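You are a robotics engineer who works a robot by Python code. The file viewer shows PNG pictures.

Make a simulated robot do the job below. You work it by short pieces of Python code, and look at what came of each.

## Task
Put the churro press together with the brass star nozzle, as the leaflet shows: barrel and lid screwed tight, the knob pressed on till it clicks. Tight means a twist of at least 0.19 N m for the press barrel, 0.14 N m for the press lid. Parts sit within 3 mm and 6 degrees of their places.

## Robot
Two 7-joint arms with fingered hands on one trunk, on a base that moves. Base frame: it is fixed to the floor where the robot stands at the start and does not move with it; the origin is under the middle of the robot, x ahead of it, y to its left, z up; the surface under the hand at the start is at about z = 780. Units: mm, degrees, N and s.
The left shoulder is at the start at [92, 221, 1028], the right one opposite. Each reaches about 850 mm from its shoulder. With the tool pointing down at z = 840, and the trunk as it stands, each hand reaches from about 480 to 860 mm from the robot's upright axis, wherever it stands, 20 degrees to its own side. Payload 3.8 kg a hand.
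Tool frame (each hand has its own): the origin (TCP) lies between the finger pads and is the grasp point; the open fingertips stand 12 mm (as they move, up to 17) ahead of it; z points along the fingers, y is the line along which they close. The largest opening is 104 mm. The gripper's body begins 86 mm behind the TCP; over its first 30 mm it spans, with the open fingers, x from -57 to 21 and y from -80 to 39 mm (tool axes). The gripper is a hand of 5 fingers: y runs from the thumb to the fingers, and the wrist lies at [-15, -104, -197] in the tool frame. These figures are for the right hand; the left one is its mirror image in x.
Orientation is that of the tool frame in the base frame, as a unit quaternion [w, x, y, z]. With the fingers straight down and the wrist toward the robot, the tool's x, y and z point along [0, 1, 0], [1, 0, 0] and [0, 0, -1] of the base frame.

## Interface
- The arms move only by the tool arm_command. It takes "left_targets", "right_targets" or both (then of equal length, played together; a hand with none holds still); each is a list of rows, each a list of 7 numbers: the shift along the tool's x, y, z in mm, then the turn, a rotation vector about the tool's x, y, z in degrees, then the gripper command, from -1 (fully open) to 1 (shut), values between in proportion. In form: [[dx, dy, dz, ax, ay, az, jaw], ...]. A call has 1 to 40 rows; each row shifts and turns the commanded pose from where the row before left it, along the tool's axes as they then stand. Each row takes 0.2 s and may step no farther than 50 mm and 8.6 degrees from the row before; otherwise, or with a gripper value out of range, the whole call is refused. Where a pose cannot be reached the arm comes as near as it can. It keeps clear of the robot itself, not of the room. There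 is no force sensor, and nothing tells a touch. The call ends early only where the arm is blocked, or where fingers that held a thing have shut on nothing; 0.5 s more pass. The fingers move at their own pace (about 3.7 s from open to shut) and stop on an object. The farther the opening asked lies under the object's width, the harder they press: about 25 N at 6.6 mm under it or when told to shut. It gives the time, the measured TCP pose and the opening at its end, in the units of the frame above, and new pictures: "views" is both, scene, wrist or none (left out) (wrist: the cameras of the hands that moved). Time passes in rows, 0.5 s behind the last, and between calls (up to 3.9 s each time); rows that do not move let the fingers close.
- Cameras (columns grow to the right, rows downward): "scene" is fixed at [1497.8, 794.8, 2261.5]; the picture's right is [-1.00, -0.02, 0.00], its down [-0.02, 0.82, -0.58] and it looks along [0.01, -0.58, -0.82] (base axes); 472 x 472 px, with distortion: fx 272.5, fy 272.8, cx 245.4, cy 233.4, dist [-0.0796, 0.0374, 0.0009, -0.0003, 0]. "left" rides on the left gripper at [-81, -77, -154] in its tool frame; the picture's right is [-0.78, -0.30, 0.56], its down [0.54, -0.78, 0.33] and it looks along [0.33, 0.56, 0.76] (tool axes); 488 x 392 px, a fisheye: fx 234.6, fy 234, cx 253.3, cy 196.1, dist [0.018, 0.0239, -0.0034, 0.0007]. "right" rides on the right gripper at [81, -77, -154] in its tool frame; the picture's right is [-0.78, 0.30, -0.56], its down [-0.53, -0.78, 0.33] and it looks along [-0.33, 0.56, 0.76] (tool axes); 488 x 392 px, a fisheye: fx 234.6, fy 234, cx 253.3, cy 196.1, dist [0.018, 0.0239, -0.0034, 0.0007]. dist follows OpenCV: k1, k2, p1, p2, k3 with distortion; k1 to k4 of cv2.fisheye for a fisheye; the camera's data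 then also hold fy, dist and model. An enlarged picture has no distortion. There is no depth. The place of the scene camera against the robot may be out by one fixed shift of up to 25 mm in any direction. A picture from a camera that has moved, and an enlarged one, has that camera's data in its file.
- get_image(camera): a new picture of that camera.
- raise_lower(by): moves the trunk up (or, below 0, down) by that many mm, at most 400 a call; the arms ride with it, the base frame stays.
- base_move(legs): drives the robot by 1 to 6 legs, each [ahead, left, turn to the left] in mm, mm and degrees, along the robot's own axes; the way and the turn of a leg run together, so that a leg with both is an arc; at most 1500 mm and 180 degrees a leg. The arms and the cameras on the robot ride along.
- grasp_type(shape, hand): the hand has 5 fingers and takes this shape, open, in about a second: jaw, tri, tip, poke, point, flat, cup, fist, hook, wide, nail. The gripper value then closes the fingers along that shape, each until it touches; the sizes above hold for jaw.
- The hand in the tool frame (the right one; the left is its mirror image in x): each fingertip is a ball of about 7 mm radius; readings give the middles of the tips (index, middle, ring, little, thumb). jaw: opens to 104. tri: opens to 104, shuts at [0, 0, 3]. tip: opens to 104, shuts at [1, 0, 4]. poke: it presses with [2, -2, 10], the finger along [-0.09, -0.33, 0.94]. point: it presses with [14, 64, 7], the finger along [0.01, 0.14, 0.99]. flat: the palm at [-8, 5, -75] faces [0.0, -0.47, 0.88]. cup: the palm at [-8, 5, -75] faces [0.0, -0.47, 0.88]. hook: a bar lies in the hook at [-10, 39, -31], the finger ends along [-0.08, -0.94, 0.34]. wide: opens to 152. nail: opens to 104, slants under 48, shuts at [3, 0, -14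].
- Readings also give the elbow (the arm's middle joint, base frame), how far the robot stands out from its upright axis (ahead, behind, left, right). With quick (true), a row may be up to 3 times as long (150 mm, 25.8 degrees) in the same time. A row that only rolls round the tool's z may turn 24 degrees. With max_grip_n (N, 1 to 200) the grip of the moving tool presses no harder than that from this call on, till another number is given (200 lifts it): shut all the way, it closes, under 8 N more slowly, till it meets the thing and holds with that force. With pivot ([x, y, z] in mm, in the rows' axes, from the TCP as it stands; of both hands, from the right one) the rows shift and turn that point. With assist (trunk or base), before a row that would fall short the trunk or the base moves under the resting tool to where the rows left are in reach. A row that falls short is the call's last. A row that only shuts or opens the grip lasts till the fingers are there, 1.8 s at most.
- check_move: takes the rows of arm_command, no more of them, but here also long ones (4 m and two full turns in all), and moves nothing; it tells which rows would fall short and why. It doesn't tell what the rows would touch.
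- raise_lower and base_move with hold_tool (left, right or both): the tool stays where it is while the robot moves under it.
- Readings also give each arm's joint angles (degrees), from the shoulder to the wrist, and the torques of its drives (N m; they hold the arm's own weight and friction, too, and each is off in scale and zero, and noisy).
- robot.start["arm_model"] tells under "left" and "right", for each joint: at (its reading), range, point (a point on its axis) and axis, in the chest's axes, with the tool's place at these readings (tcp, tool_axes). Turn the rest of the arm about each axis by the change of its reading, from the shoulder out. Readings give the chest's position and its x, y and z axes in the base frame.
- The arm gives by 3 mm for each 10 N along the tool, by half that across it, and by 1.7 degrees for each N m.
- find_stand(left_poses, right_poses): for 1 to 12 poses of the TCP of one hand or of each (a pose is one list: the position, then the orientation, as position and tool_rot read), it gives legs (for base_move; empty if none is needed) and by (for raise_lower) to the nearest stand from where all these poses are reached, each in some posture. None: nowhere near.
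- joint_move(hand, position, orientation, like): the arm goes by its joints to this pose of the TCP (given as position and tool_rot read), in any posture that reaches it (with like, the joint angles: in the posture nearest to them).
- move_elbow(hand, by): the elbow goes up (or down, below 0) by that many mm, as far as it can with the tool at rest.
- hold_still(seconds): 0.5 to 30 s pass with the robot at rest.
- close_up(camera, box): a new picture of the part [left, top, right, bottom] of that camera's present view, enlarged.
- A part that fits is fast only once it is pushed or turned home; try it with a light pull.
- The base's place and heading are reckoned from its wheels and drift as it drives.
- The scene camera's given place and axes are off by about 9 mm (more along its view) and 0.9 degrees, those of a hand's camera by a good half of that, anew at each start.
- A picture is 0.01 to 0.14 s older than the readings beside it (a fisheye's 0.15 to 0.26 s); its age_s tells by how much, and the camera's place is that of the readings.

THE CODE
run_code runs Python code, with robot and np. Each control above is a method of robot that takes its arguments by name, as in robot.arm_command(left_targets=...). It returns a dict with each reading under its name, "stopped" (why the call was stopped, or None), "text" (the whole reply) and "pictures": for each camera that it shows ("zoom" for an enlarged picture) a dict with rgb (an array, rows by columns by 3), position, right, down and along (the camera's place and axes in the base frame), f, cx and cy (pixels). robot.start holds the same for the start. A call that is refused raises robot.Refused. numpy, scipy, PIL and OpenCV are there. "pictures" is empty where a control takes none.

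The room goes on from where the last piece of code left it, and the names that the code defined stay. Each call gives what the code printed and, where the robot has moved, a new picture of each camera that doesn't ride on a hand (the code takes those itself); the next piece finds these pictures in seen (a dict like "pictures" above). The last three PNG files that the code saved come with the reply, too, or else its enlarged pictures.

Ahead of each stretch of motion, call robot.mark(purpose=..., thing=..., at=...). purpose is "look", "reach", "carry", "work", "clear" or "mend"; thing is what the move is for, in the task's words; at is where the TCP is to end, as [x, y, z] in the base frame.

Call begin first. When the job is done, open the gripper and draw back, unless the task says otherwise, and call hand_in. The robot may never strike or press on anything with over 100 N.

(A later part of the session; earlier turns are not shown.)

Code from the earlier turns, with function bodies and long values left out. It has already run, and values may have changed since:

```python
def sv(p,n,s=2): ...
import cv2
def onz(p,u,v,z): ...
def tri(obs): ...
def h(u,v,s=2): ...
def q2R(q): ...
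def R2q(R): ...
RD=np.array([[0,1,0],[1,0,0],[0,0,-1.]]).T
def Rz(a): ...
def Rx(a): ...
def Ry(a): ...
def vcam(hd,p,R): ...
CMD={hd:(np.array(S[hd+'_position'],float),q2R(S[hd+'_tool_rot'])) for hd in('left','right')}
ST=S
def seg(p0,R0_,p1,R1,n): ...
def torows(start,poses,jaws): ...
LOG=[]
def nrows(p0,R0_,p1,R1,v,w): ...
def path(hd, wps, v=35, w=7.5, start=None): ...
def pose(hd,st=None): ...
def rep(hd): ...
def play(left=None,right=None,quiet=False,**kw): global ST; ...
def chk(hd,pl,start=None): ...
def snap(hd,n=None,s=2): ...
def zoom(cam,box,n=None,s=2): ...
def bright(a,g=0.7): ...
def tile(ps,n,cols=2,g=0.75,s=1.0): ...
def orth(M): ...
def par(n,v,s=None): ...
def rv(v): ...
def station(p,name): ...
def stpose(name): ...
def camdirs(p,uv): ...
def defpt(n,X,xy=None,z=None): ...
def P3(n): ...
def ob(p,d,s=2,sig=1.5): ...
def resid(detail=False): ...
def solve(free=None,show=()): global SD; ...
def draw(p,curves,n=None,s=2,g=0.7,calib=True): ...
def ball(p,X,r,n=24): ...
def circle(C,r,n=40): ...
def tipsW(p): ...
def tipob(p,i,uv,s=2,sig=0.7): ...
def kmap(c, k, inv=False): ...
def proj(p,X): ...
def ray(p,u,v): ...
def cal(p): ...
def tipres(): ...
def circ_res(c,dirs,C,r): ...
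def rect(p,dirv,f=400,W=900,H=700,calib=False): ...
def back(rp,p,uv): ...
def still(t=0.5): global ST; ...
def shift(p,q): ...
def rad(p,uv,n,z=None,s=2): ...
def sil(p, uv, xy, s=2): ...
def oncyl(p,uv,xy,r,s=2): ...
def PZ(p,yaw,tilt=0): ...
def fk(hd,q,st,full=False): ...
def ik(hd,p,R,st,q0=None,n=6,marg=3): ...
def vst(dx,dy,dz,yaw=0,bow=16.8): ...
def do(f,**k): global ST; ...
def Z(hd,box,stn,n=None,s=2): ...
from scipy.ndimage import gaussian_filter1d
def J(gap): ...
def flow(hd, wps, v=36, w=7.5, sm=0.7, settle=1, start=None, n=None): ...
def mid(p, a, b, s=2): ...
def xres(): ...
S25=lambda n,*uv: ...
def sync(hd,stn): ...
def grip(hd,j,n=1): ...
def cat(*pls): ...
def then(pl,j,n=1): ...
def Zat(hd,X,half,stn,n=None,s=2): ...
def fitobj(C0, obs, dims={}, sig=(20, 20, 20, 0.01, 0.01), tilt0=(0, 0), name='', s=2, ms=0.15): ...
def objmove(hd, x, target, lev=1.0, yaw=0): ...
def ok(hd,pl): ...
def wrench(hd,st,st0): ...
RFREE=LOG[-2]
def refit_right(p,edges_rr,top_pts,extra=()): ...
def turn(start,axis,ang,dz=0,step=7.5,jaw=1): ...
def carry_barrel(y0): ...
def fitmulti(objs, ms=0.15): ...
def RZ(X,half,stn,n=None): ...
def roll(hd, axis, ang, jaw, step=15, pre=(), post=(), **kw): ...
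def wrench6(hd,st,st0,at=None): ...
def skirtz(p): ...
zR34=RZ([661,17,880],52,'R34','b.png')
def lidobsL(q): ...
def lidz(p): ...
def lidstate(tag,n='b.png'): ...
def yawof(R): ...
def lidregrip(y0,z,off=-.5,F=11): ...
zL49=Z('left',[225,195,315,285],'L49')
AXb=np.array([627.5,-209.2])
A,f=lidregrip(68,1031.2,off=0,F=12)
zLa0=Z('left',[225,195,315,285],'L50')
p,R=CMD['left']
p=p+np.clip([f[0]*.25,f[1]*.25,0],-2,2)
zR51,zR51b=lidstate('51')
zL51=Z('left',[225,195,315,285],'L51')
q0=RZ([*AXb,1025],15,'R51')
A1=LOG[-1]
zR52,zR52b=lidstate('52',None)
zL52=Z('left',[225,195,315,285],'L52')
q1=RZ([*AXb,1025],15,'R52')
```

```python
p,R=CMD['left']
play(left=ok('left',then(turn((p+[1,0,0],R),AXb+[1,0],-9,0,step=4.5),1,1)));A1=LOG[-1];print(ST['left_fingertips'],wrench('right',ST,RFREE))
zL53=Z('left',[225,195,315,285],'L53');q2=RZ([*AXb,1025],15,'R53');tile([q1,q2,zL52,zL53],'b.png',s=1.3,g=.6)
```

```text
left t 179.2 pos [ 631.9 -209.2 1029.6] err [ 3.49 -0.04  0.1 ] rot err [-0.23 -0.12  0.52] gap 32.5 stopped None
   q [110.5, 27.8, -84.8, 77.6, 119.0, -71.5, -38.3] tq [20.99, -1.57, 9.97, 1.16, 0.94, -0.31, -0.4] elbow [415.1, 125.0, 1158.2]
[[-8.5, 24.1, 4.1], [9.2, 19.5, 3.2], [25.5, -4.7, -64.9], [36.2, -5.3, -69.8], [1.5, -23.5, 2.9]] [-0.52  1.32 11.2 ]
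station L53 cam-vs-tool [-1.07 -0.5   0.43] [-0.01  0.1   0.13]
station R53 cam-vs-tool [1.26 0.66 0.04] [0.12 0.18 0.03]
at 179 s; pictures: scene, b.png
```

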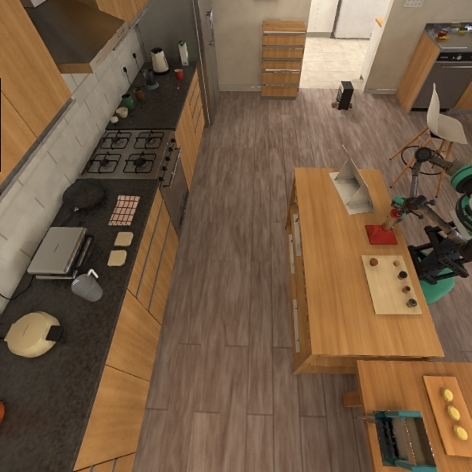

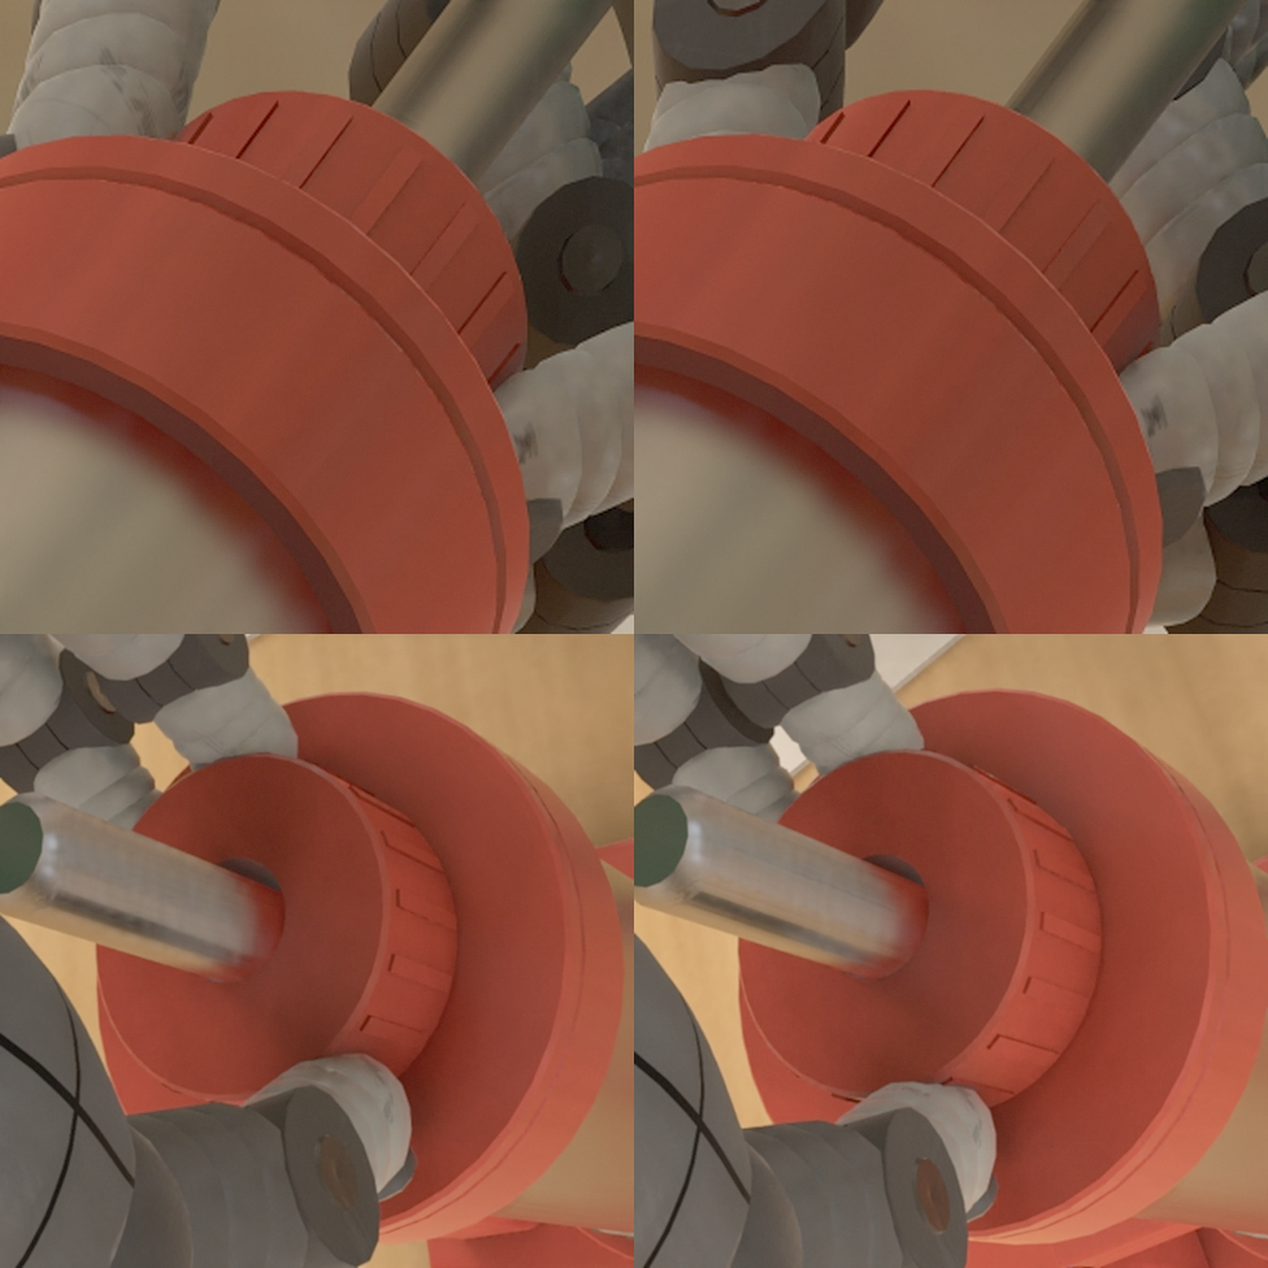

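```python
p,R=CMD['left']
robot.mark(purpose='clear',thing='press lid',at=list(p+[0,0,75]))
play(left=grip('left',J(64)));print(wrench6('left',A1,LOG[-1],[627.6,-209.2,1026]))
lidstate('54',None);q3=RZ([*AXb,1025],15,'R54');tile([q2,q3],'b.png',s=1.3,g=.6)
zL54=Z('left',[190,160,350,320],'L54','a.png');print(stpose('L54')[0]-CMD['left'][0])
sv(zR34,'c.png')
```

```text
left t 180.9 pos [ 629.8 -209.7 1030.5] err [ 1.39 -0.54  1.  ] rot err [-0.11 -0.    0.18] gap 62.5 stopped None
   q [110.5, 27.7, -84.7, 77.6, 119.1, -71.8, -38.5] tq [22.03, 0.32, 9.6, -0.27, 0.39, 0.96, -0.2] elbow [413.9, 130.2, 1156.5]
(array([ 4.28, -0.79, -0.25, -0.36, -0.08,  0.49]), array([1.19, 0.85, 0.74, 0.2 , 0.23, 0.15]))
station R54 cam-vs-tool [ 1.32  0.78 -0.02] [0.17 0.15 0.21]
lid line 1010.44 skirt 901.05 diff 109.39
station L54 cam-vs-tool [-0.7   1.14 -1.01] [ 0.01  0.1  -0.07]
[1.04 0.03 0.5 ]
at 181 s; pictures: scene, b.png, a.png, c.png
```

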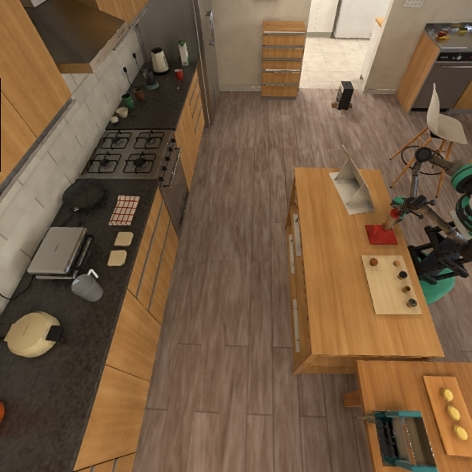

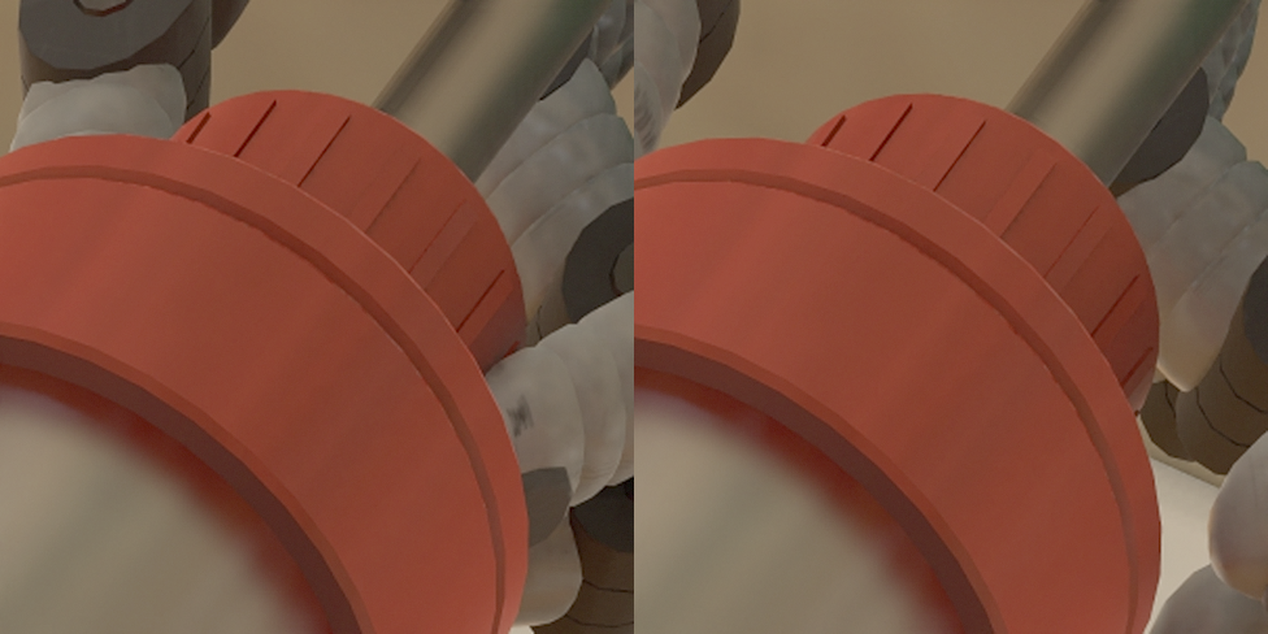

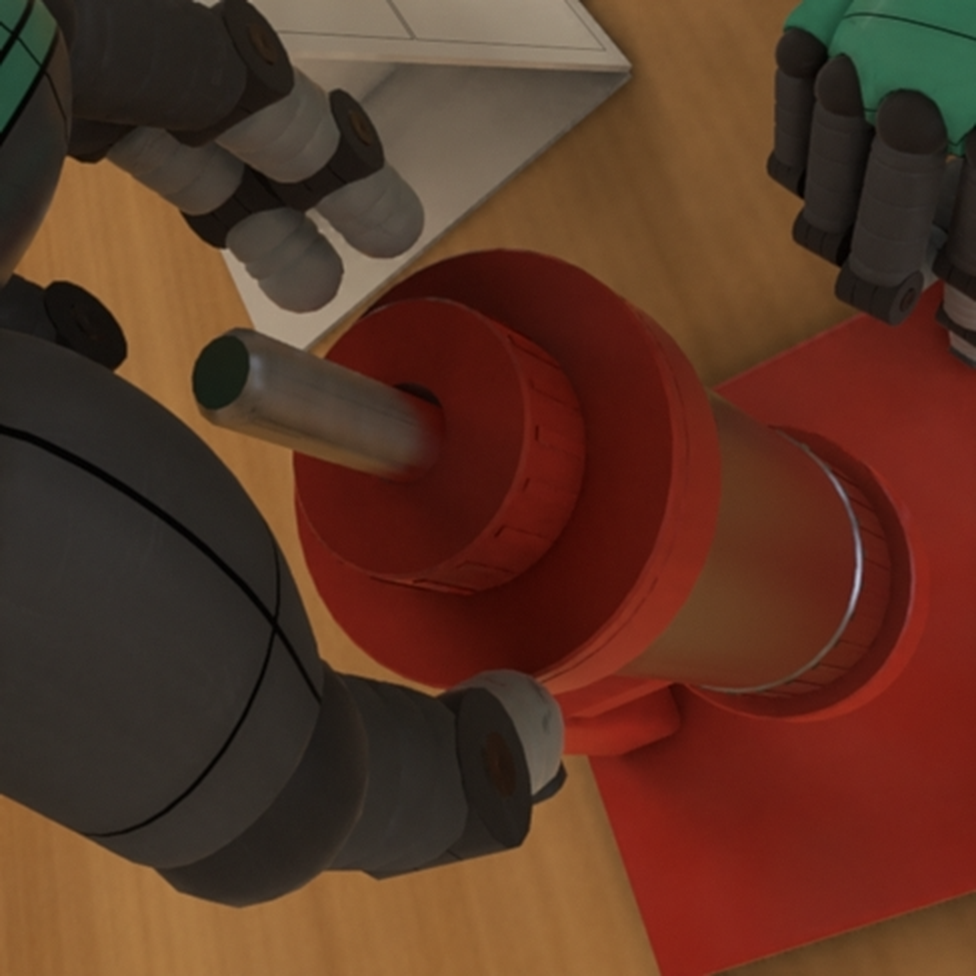

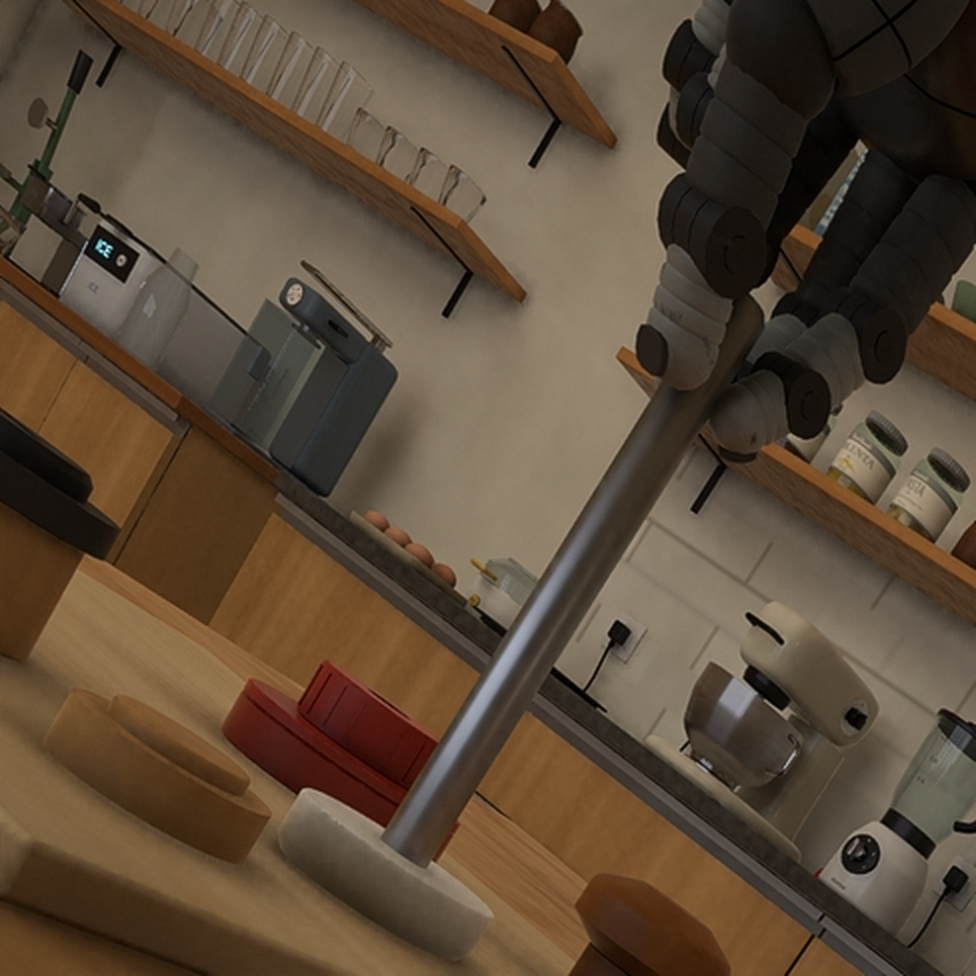

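```python
zR54=RZ([*AXb,1030],34,'R54');sync('left','L54');p,R=CMD['left']
KN=np.array([746,11.2]);Rk=Rz(0)@RD;pk=np.array([*KN,824.5])+Rk@[0,1.5,0]
robot.mark(purpose='reach',thing='knob',at=list(pk))
pl=flow('left',[(p+[0,0,76],R,J(66),22),([680,-110,1095],Rz(-45)@RD,J(66)),(pk+[0,-5,90],Rk,J(66),42),(pk+[0,0,32],Rk,J(66),22)],w=8.3)
play(left=ok('left',pl));print(ST['left_fingertips'])
zL55=Z('left',[200,165,340,305],'L55','a.png')
zR55=RZ([*KN,818],20,'R55');tile([zR55],'b.png',cols=1,s=2);print(stpose('L55')[0])
zR55b=RZ([*AXb,1040],30,'R55');tile([zR55b],'c.png',cols=1,s=2,g=.5)
```

```text
left t 185.1 pos [747.3  12.8 856.9] err [-0.2  1.6  0.4] rot err [ 0.16  0.32 -0.16] gap 64.0 stopped None
   q [109.7, 43.9, -112.0, 84.2, 69.3, -48.5, 51.7] tq [20.99, -0.14, 9.64, -0.54, -0.28, 0.8, -0.19] elbow [373.2, 199.4, 1133.8]
[[-8.5, 40.3, 4.5], [8.6, 40.0, 3.9], [25.0, -6.6, -55.3], [37.1, -8.5, -62.1], [-0.2, -40.8, 2.9]]
station L55 cam-vs-tool [ 0.63 -1.26  1.53] [-0.19 -0.07 -0.05]
station R55 cam-vs-tool [1.31 0.77 0.06] [0.15 0.16 0.22]
[747.61  12.17 857.66]
at 185 s; pictures: scene, a.png, b.png, c.png
```

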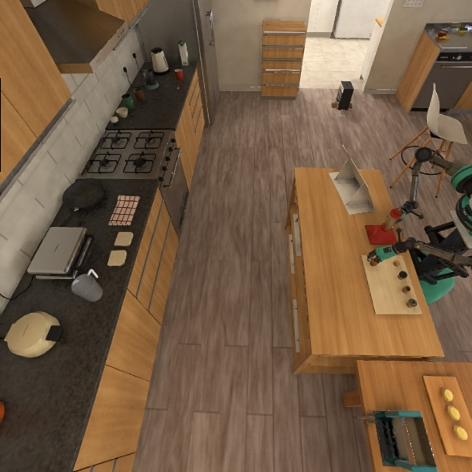

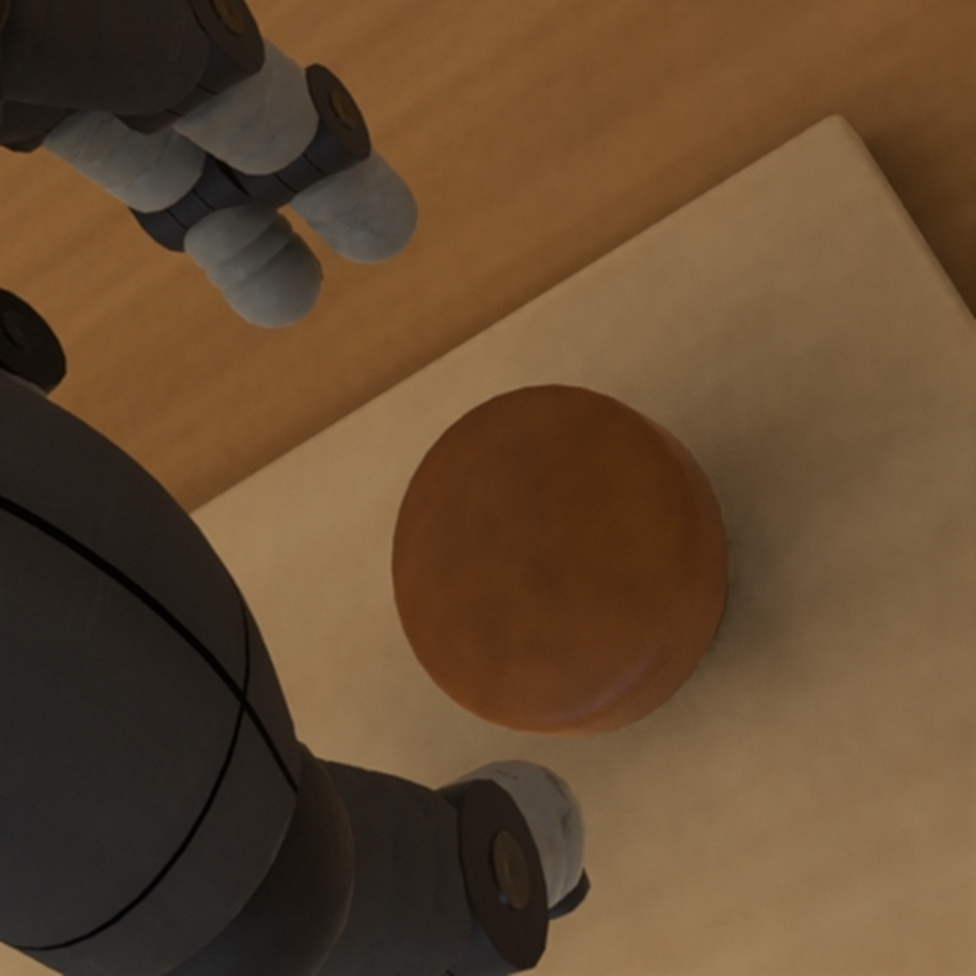

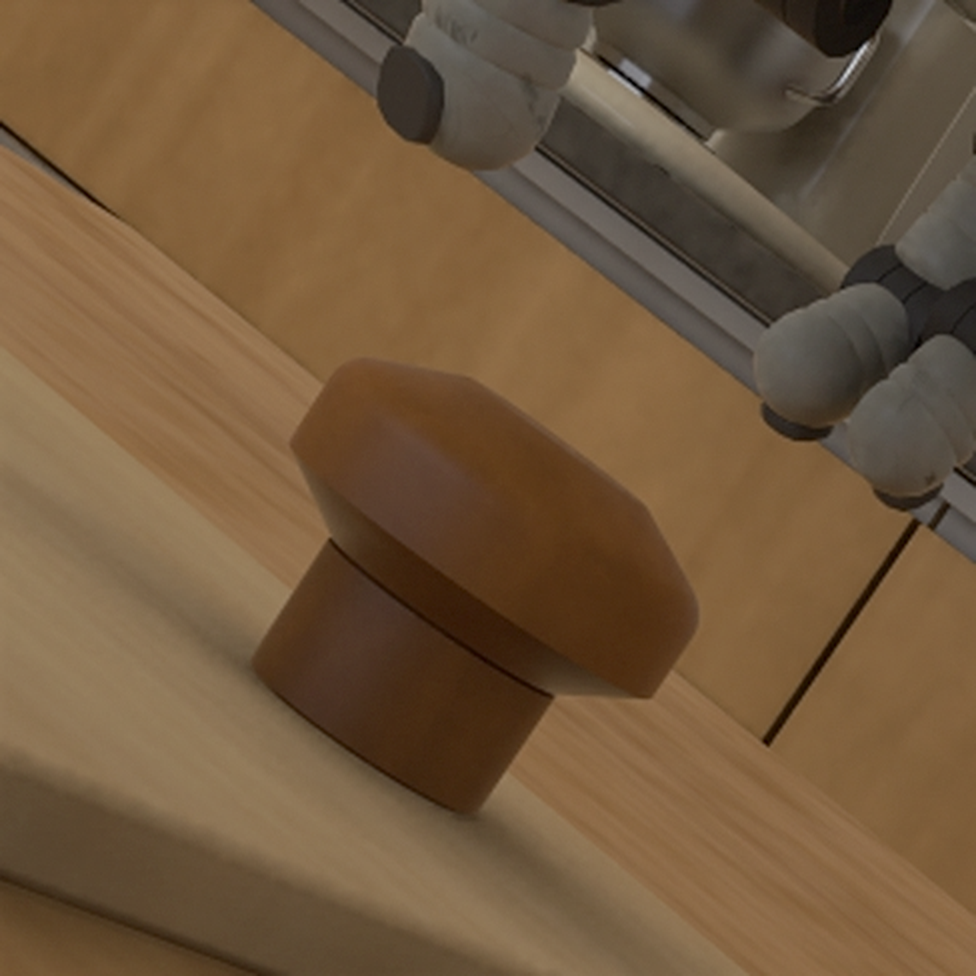

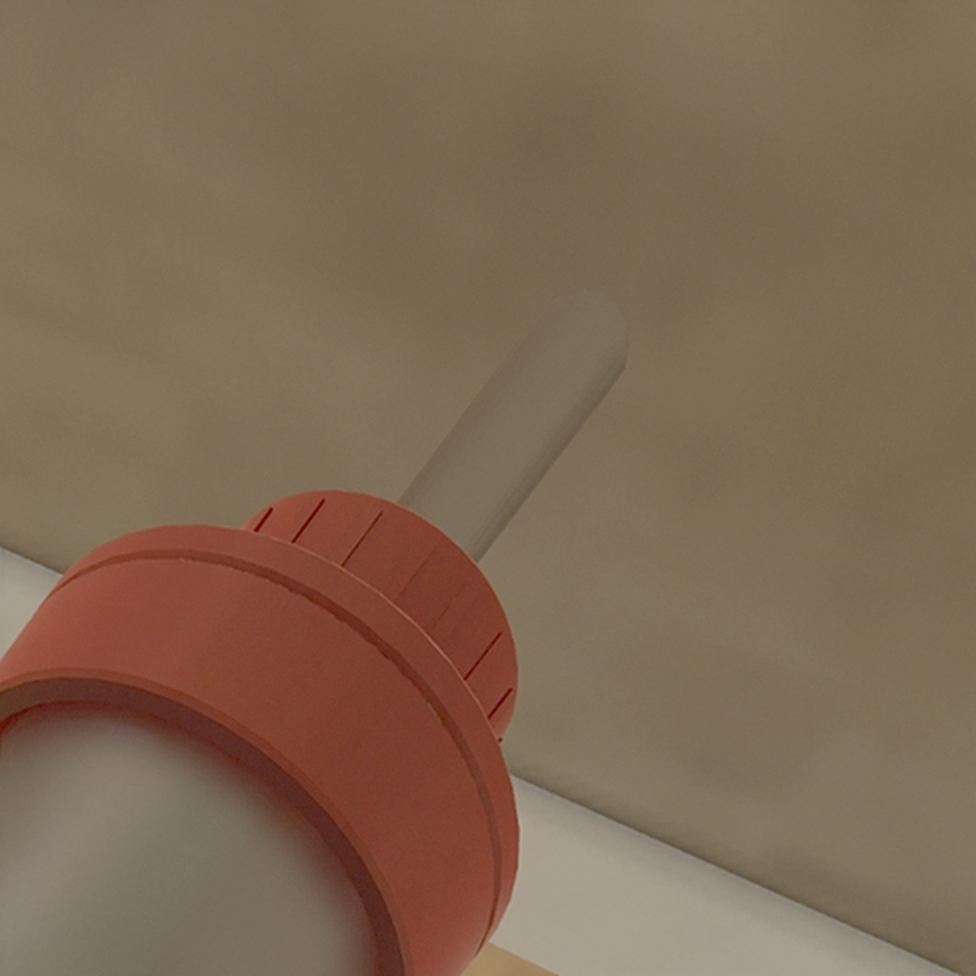

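```python
kn,=fitmulti(dict(knob=dict(C=[*KN,791.5],obs=[(zR55,None,'rs',[(315,563),(265,643),(540,714),(488,795)]),(zR55,None,'rk',[(325,386),(297,428),(685,650),(660,687)]),
 (zR55,0,0,[mid(zR55,(250,666),(474,815))]),(zR55,'h1',0,[mid(zR55,(289,441),(652,698))]),(zR55,'h2',0,[mid(zR55,(342,361),(702,622))]),(zR55,'H',0,[mid(zR55,(473,378),(642,503))]),
 (zL55,'h2','rk',[(391,570),(410,487),(465,413),(550,384),(420,665),(480,719)]),(zL55,'h1','rk',[(728,570),(712,642),(665,702),(712,492)])],dims=dict(rs=(14.5,1),rk=(23.5,1),h1=(25,2),h2=(35,2),H=(42,3)),sig=(3,3,.5,.01,.01))))
sync('left','L55')
pk=np.array([*kn[:2],kn[2]+(kn[7]+kn[8])/2+3.9])+Rk@[0,1.5,0];print(pk)
play(left=ok('left',then(flow('left',[(pk+[0,0,14],Rk,J(60)),(pk,Rk,J(60))],v=13),1,2)),max_grip_n=14)
print(ST['left_fingertips'])
zL56=Z('left',[200,170,340,310],'L56','a.png')
zR56=RZ([*KN,818],20,'R56');tile([zR56],'b.png',cols=1,s=2)
```

```text
knob C [746.25  11.16 791.13] tilt [-0. -0.] +- [0.01 0.01] {'rs': 14.59, 'rk': 23.68, 'h1': 24.0, 'h2': 34.68, 'H': 42.03} rms [0.09, 0.18, 0.03, 0.05, 0.08, 0.12, 0.14, 0.14]
   L55 [-0.38 -1.17  3.13 -0.   -0.01  0.  ]
   R55 [ 0.36  1.17 -0.83 -0.05  0.08  0.03]
[747.75  11.16 824.36]
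left t 188.2 pos [748.9  13.5 820.5] err [ 1.15  2.34 -3.86] rot err [ 0.16 -0.32  0.24] gap 41.2 stopped None
   q [106.5, 42.6, -114.5, 82.8, 65.0, -44.3, 56.2] tq [21.71, -0.55, 9.41, -0.97, -0.25, 0.63, -0.24] elbow [378.6, 192.4, 1122.4]
[[-8.6, 27.0, 3.9], [9.1, 25.1, 2.6], [25.1, -6.9, -62.1], [36.5, -6.7, -68.0], [0.8, -28.9, 2.5]]
station L56 cam-vs-tool [ 0.19 -0.92  0.1 ] [-0.14 -0.02  0.06]
station R56 cam-vs-tool [ 1.22  0.77 -0.  ] [0.15 0.14 0.22]
at 188 s; pictures: scene, a.png, b.png
```

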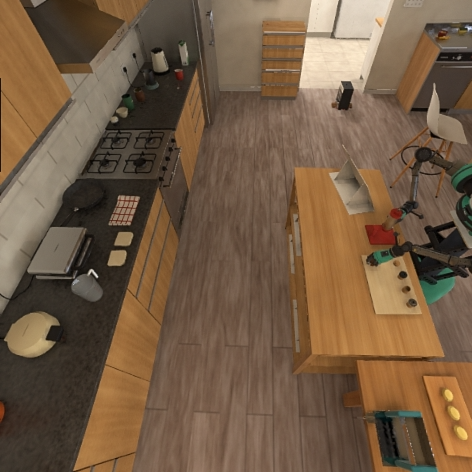

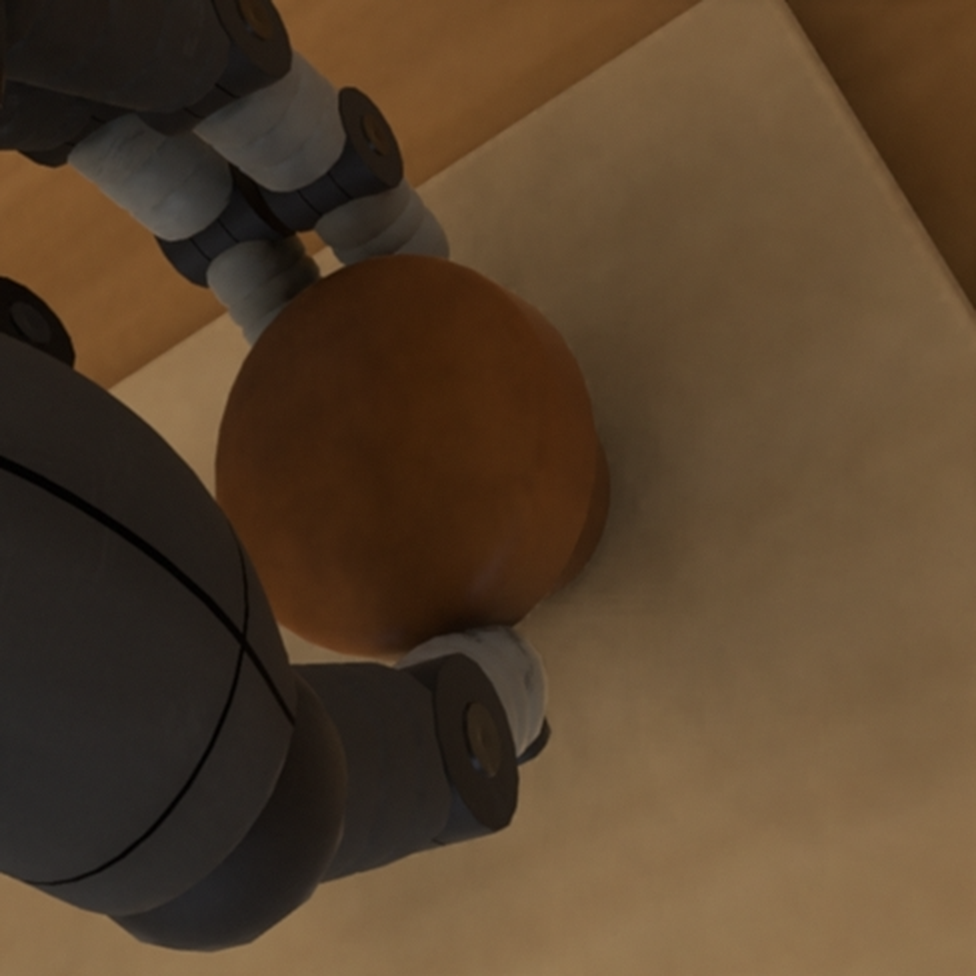

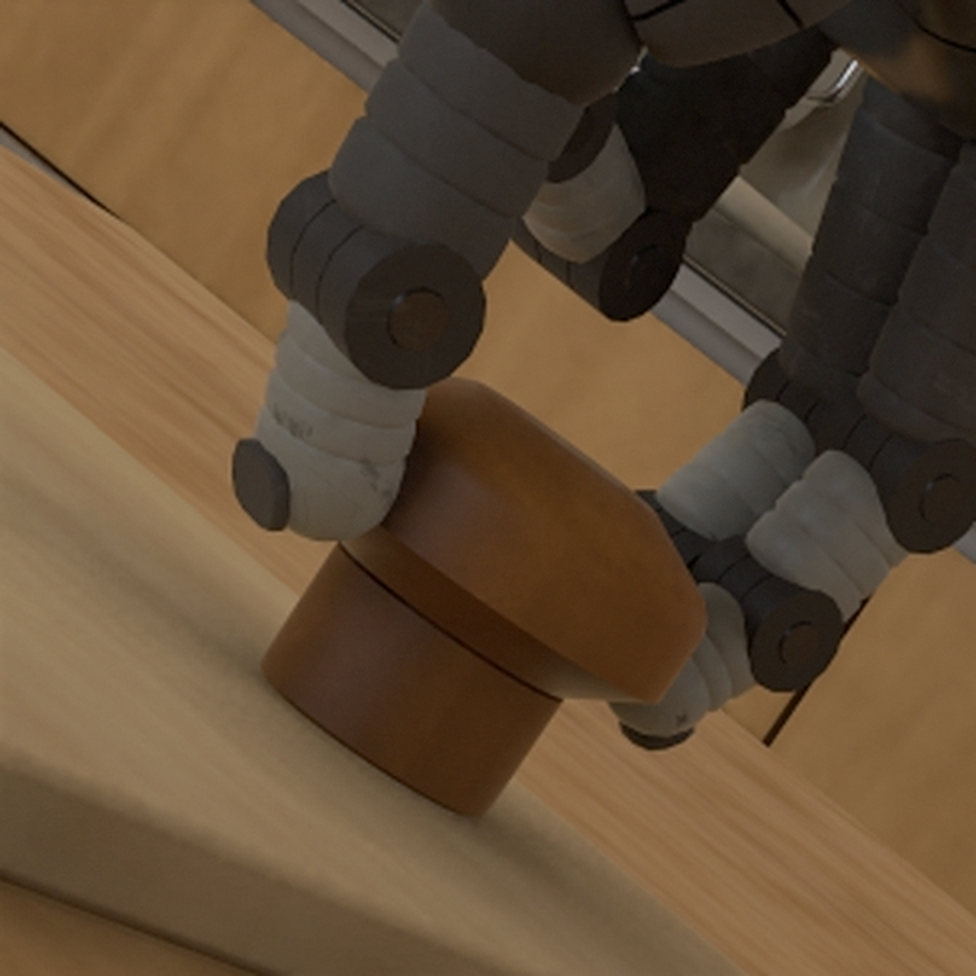

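```python
sync('left','L56');p,R=CMD['left']
Rq=Rz(25)@RD;pt=np.array([627.8,-208.6,0])+Rq@[0,1,0]
robot.mark(purpose='carry',thing='knob',at=[pt[0],pt[1],1085])
pl=flow('left',[(p+[0,0,35],R,1,16),([705,-50,1040],Rz(12)@RD,1),([665,-115,1130],Rz(20)@RD,1),(pt+[0,0,1130],Rq,1,30),(pt+[0,0,1108],Rq,1,11)],v=38)
play(left=ok('left',pl));print(ST['left_fingertips']);rep('right');LFREE=LOG[-1]
zL57=Z('left',[220,190,360,330],'L57','a.png')
zR57=RZ([*AXb,1055],34,'R57');tile([zR57],'b.png',cols=1,g=.55,s=2);print(stpose('L57')[0])
```

```text
left t 192.5 pos [ 628.7 -209.7 1107.6] err [-0.01 -1.52 -0.4 ] rot err [ 0.16  0.04 -0.09] gap 41.0 stopped None
   q [135.9, 13.6, -99.8, 85.1, 87.1, -94.4, 91.4] tq [19.45, 3.4, 7.88, -2.84, -0.45, -0.04, -0.16] elbow [387.5, 53.3, 1272.2]
[[-8.6, 27.0, 3.9], [9.1, 25.1, 2.6], [24.8, -4.5, -65.7], [37.9, -6.2, -71.2], [0.8, -28.9, 2.5]]
right t 192.5 pos [ 566.5 -261.8  805.4] err [0.5 0.2 5.4] rot err [ 0.54 -0.45 -0.22] gap 0.0 stopped None
   q [-65.8, 143.6, 25.1, 123.2, -48.9, -64.5, 144.7] tq [7.04, 2.28, 0.42, 1.68, 0.23, 1.66, -0.06] elbow [390.4, -591.3, 1139.8]
station L57 cam-vs-tool [ 1.81 -0.11 -0.14] [ 0.01 -0.12 -0.09]
station R57 cam-vs-tool [ 1.57  0.21 -0.38] [0.03 0.06 0.13]
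[ 629.6  -209.76 1107.53]
at 192 s; pictures: scene, a.png, b.png
```

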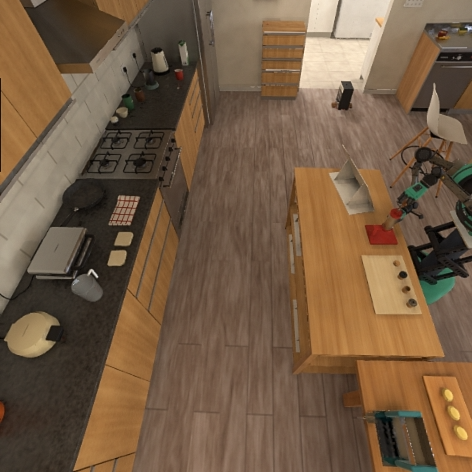

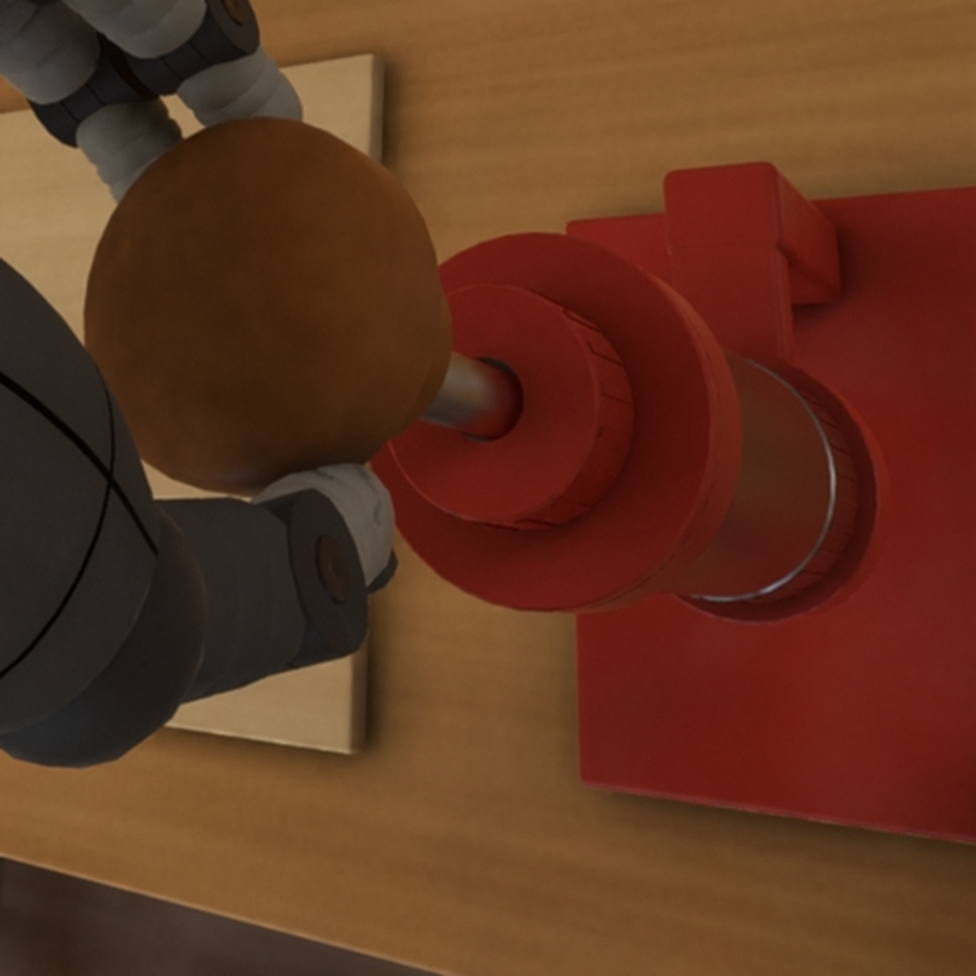

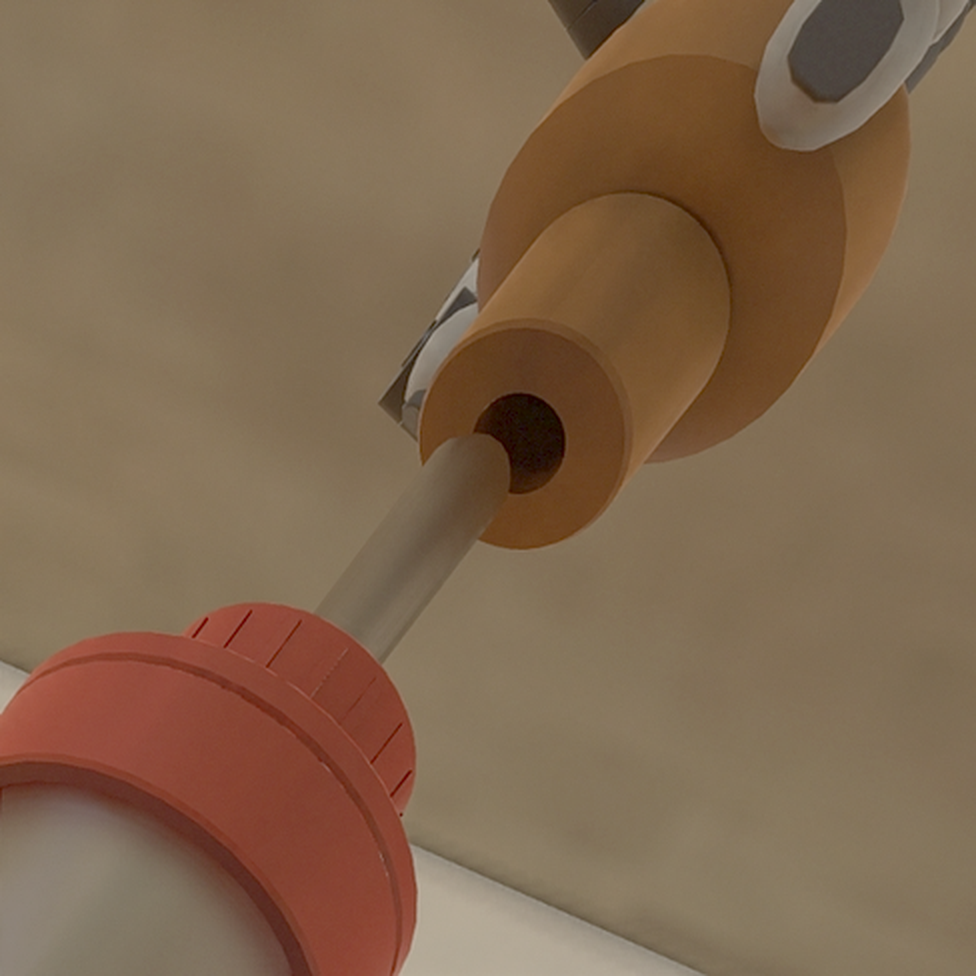

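```python
def knobobsL(q): return [(q,'h2','rk',[(84,320),(100,243),(135,180),(205,128),(265,117),(160,471),(220,493)]),(q,'h1','rk',[(400,183),(428,232)]),(q,.5,'rs',[(453,340),(445,385),(425,415)])]
KDIM=dict(rs=(14.6,.1),rk=(23.7,.15),h1=(24,.3),h2=(34.7,.4),rh=(6.5,.5),hs=(17,1))
rd,kn,ld=fitmulti(dict(
 rod=dict(C=[627.8,-208.6,1071.9],obs=[(zL54,0,0,[(221,372)]),(zL54,None,'r',[(270,337),(330,361),(390,386),(230,430),(290,448),(370,473)]),(zL57,None,'r',[(458,353),(485,364),(428,422),(460,431)]),
 (zR57,None,'r',[(322,603),(370,539),(415,478),(390,655),(430,603),(470,551)]),(zR57,0,'rt',[(450,439),(477,432),(501,444),(510,462)])],dims=dict(r=(5.92,.05),rt=(4.6,.2)),sig=(1,1,.4,.4,.4)),
 knob=dict(C=[628,-209,1078],obs=[(zR57,0,'rh',[(478,422),(495,401),(523,393),(552,407),(566,440),(555,474),(520,493)]),(zR57,None,'rs',[(475,322),(520,261),(645,459),(700,388)]),(zR57,'hs','rs',[(580,207),(635,192),(690,214),(724,265)]),
   (zR57,'h1','rk',[(565,98),(620,68),(690,54),(745,66),(840,195),(845,255),(825,330),(760,417),(690,455)])]+knobobsL(zL57),dims=KDIM,sig=(9,9,9,3,3)),
 lid=dict(C=[*AXb,1033.5],obs=[(zL57,-17.8,'ro',[(470,247),(545,232),(620,257),(420,555),(490,602),(555,612)]),(zL54,-17.8,'ro',[(420,271),(505,249),(580,273),(310,585),(360,648),(420,683)]),(zR57,-17.8,'ro',[(70,647),(135,631),(230,650),(320,710),(400,820)])],dims=dict(ro=(33,.15)),sig=(1,1,1,.05,.05))))
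print(stpose('L57')[0])
```

```text
rod C [ 627.61 -209.23 1071.99] tilt [-0.24 -0.04] +- [0.24 0.25] {'r': 5.94, 'rt': 5.02} rms [0.04, 0.04, 0.07, 0.06, 0.17]
knob C [ 629.68 -211.22 1078.72] tilt [0.76 0.63] +- [0.36 0.33] {'rs': 14.7, 'rk': 23.76, 'h1': 23.96, 'h2': 34.71, 'rh': 6.43, 'hs': 17.63} rms [0.04, 0.11, 0.09, 0.15, 0.23, 0.1, 0.09]
lid C [ 627.7  -210.11 1032.56] tilt [ 0.   -0.01] +- [0.05 0.05] {'ro': 33.02} rms [0.21, 0.21, 0.07]
   L54 [-0.11  1.04 -0.04 -0.07  0.04 -0.  ]
   L57 [-0.4  -1.26 -0.52  0.07  0.02 -0.  ]
   R57 [ 0.49  1.32  0.81 -0.12  0.03  0.02]
  diff [-2.07  1.98 -6.73] +- [0.22 0.12 0.28]
[ 629.2  -211.02 1107.01]
at 192 s; pictures: none, as the robot has not moved
```

```python
sync('left','L57')
w=[objmove('left',kn,[*rd[:2],1075],.8),objmove('left',kn,[*rd[:2],1063],.8)]
play(left=ok('left',flow('left',[(*w[0],1,3),(*w[1],1,3.5)],sm=.5)));print(ST['left_fingertips'],wrench('left',ST,LFREE))
KZ=w[1][0][2]-1063
zL58=Z('left',[220,190,360,330],'L58','a.png')
zR58=RZ([*AXb,1055],34,'R58');tile([zR58],'b.png',cols=1,g=.55,s=2);print(stpose('L58')[0]-CMD['left'][0])
```

```text
left t 194.6 pos [ 625.7 -206.1 1091.6] err [-1.18  2.64  0.31] rot err [ 0.04 -0.23  0.05] gap 40.1 stopped None
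   q [134.9, 15.1, -100.2, 88.6, 85.6, -93.3, 94.1] tq [19.56, 2.51, 7.86, -3.1, -0.48, 0.02, -0.24] elbow [389.6, 63.6, 1265.5]
[[-8.6, 27.0, 3.9], [9.4, 26.1, 4.5], [24.8, -4.5, -65.7], [37.9, -6.2, -71.2], [-1.0, -29.1, 2.5]] [-0.02  0.2  -0.05]
station L58 cam-vs-tool [ 0.23 -0.25  1.59] [-0.05 -0.04 -0.  ]
station R58 cam-vs-tool [ 2.26  0.8  -0.17] [-0.06  0.04 -0.03]
[-1.06  2.51  1.11]
at 195 s; pictures: scene, a.png, b.png
```

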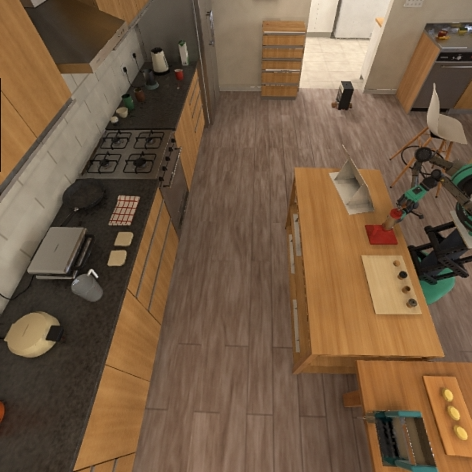

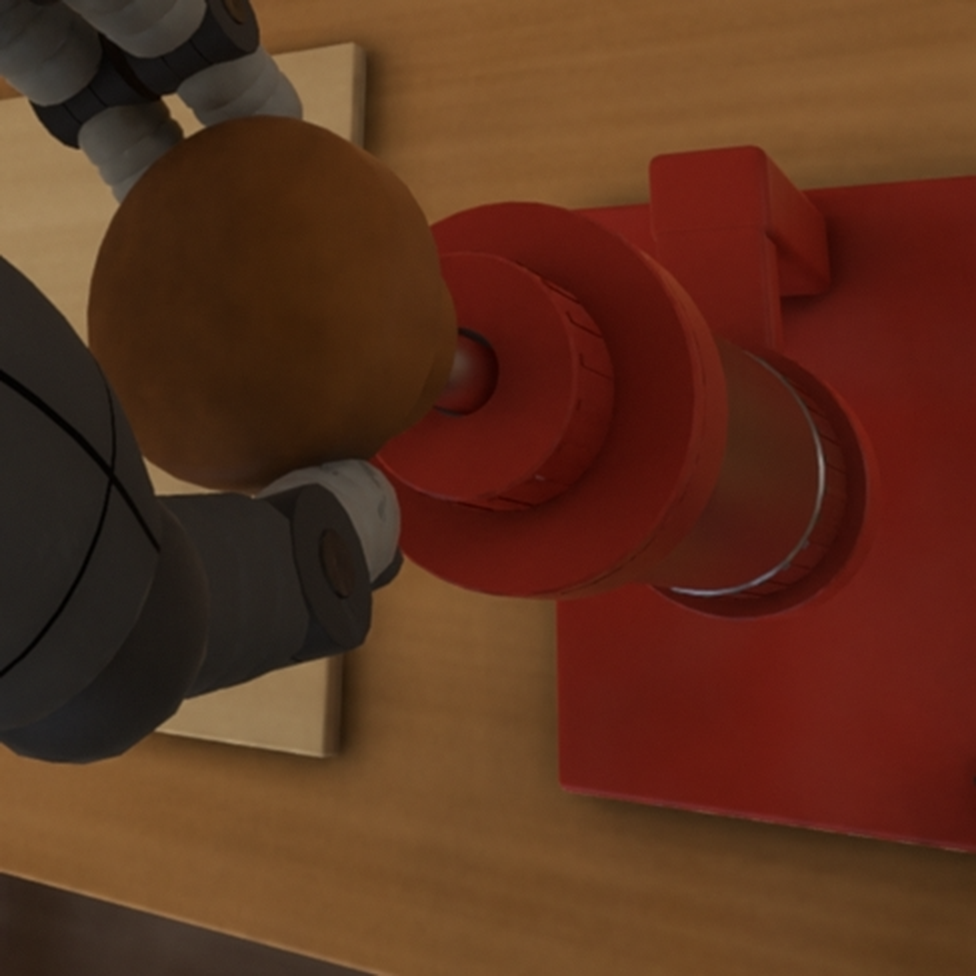

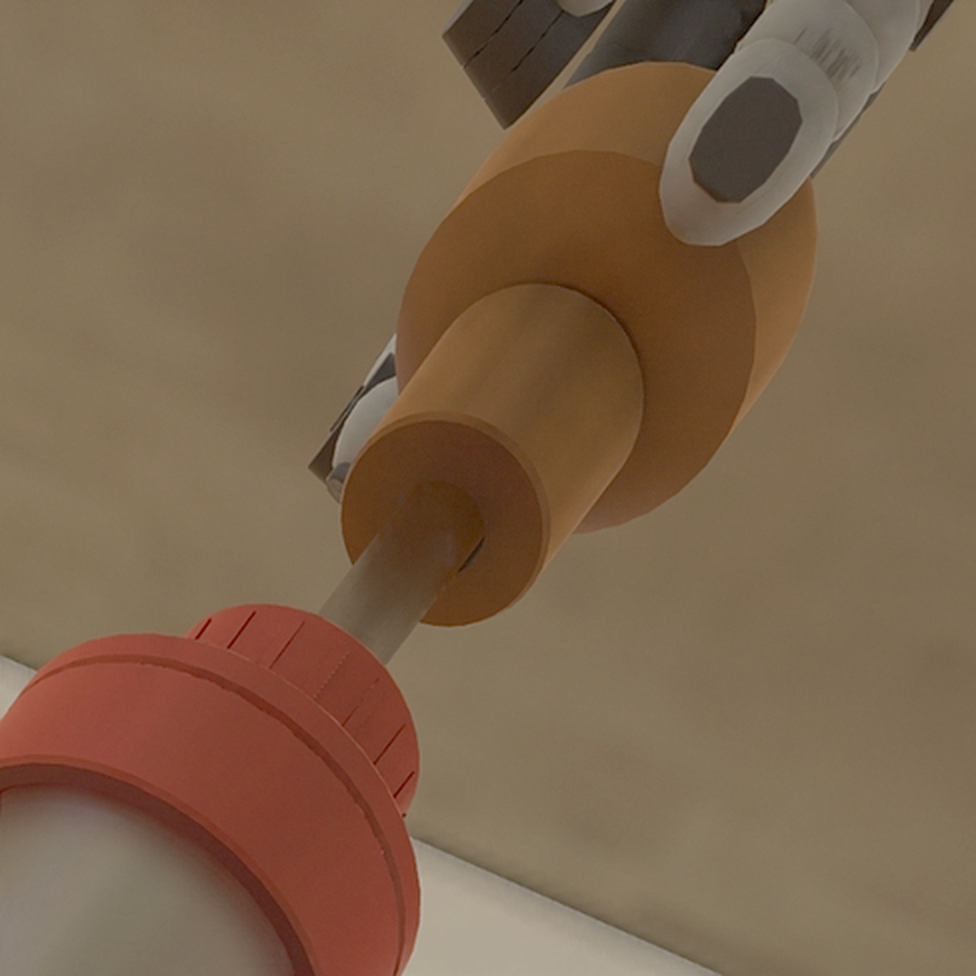

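```python
def knobz(p):
    # height of the line between stem and head, and of the lid's line, in one picture
    c=cal({**p,'st':'R29'});g=p['rgb'][...,0].astype(np.float32)
    a0=np.arctan2(*(c['position'][:2]-AXb)[::-1]);th=a0+np.radians(np.arange(-25,25,.5));zs=np.arange(1088,1058,-.1)
    T,Zs=np.meshgrid(th,zs);X=np.stack([AXb[0]+14.7*np.cos(T),AXb[1]+.7+14.7*np.sin(T),Zs],-1)
    uv=proj(c,X.reshape(-1,3)).reshape(*T.shape,2).astype(np.float32);pr=gaussian_filter1d(cv2.remap(g,uv[...,0],uv[...,1],cv2.INTER_CUBIC).mean(1),1.5)
    v=np.minimum(np.roll(pr,8),np.roll(pr,-8))-pr;v[:10]=0;v[-10:]=0;z=zs[np.argmax(v)]
    l=lidz(p);print('knob line',round(z,1),'lid line',l,'knob foot above lid line',round(z-17.7-l,1))
knobz(zR58)
p,R=CMD['left'];robot.mark(purpose='work',thing='knob',at=list(p+[0,0,-14]))
play(left=ok('left',flow('left',[(p+[.4,-.6,-11],R,1,3)],sm=.5)));print(ST['left_fingertips'],wrench('left',ST,LFREE))
zL59=Z('left',[220,190,360,330],'L59','a.png')
zR59=RZ([*AXb,1055],34,'R59');tile([zR59],'b.png',cols=1,g=.55,s=2);print(stpose('L59')[0]-CMD['left'][0]);knobz(zR59)
```

```text
knob line 1080.8 lid line 1010.48 knob foot above lid line 52.6
left t 196.3 pos [ 625.5 -208.6 1082.8] err [-1.78  0.74  2.51] rot err [-0.08 -0.42  0.05] gap 39.6 stopped None
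   q [134.1, 15.1, -100.6, 89.3, 84.9, -92.7, 95.0] tq [17.12, 1.72, 7.02, -2.78, -0.18, 0.12, -0.27] elbow [391.4, 63.1, 1263.1]
[[-8.6, 27.0, 3.9], [9.4, 26.1, 4.5], [24.8, -4.5, -65.7], [37.9, -6.2, -71.2], [1.8, -29.6, 3.1]] [-0.69  0.66  3.81]
station L59 cam-vs-tool [ 2.06 -0.79  0.14] [-0.01  0.16 -0.04]
station R59 cam-vs-tool [-0.62  1.46  2.43] [ 0.01 -0.06 -0.09]
[-0.75  0.34  2.58]
knob line 1072.7 lid line 1010.55 knob foot above lid line 44.5
at 196 s; pictures: scene, a.png, b.png
```

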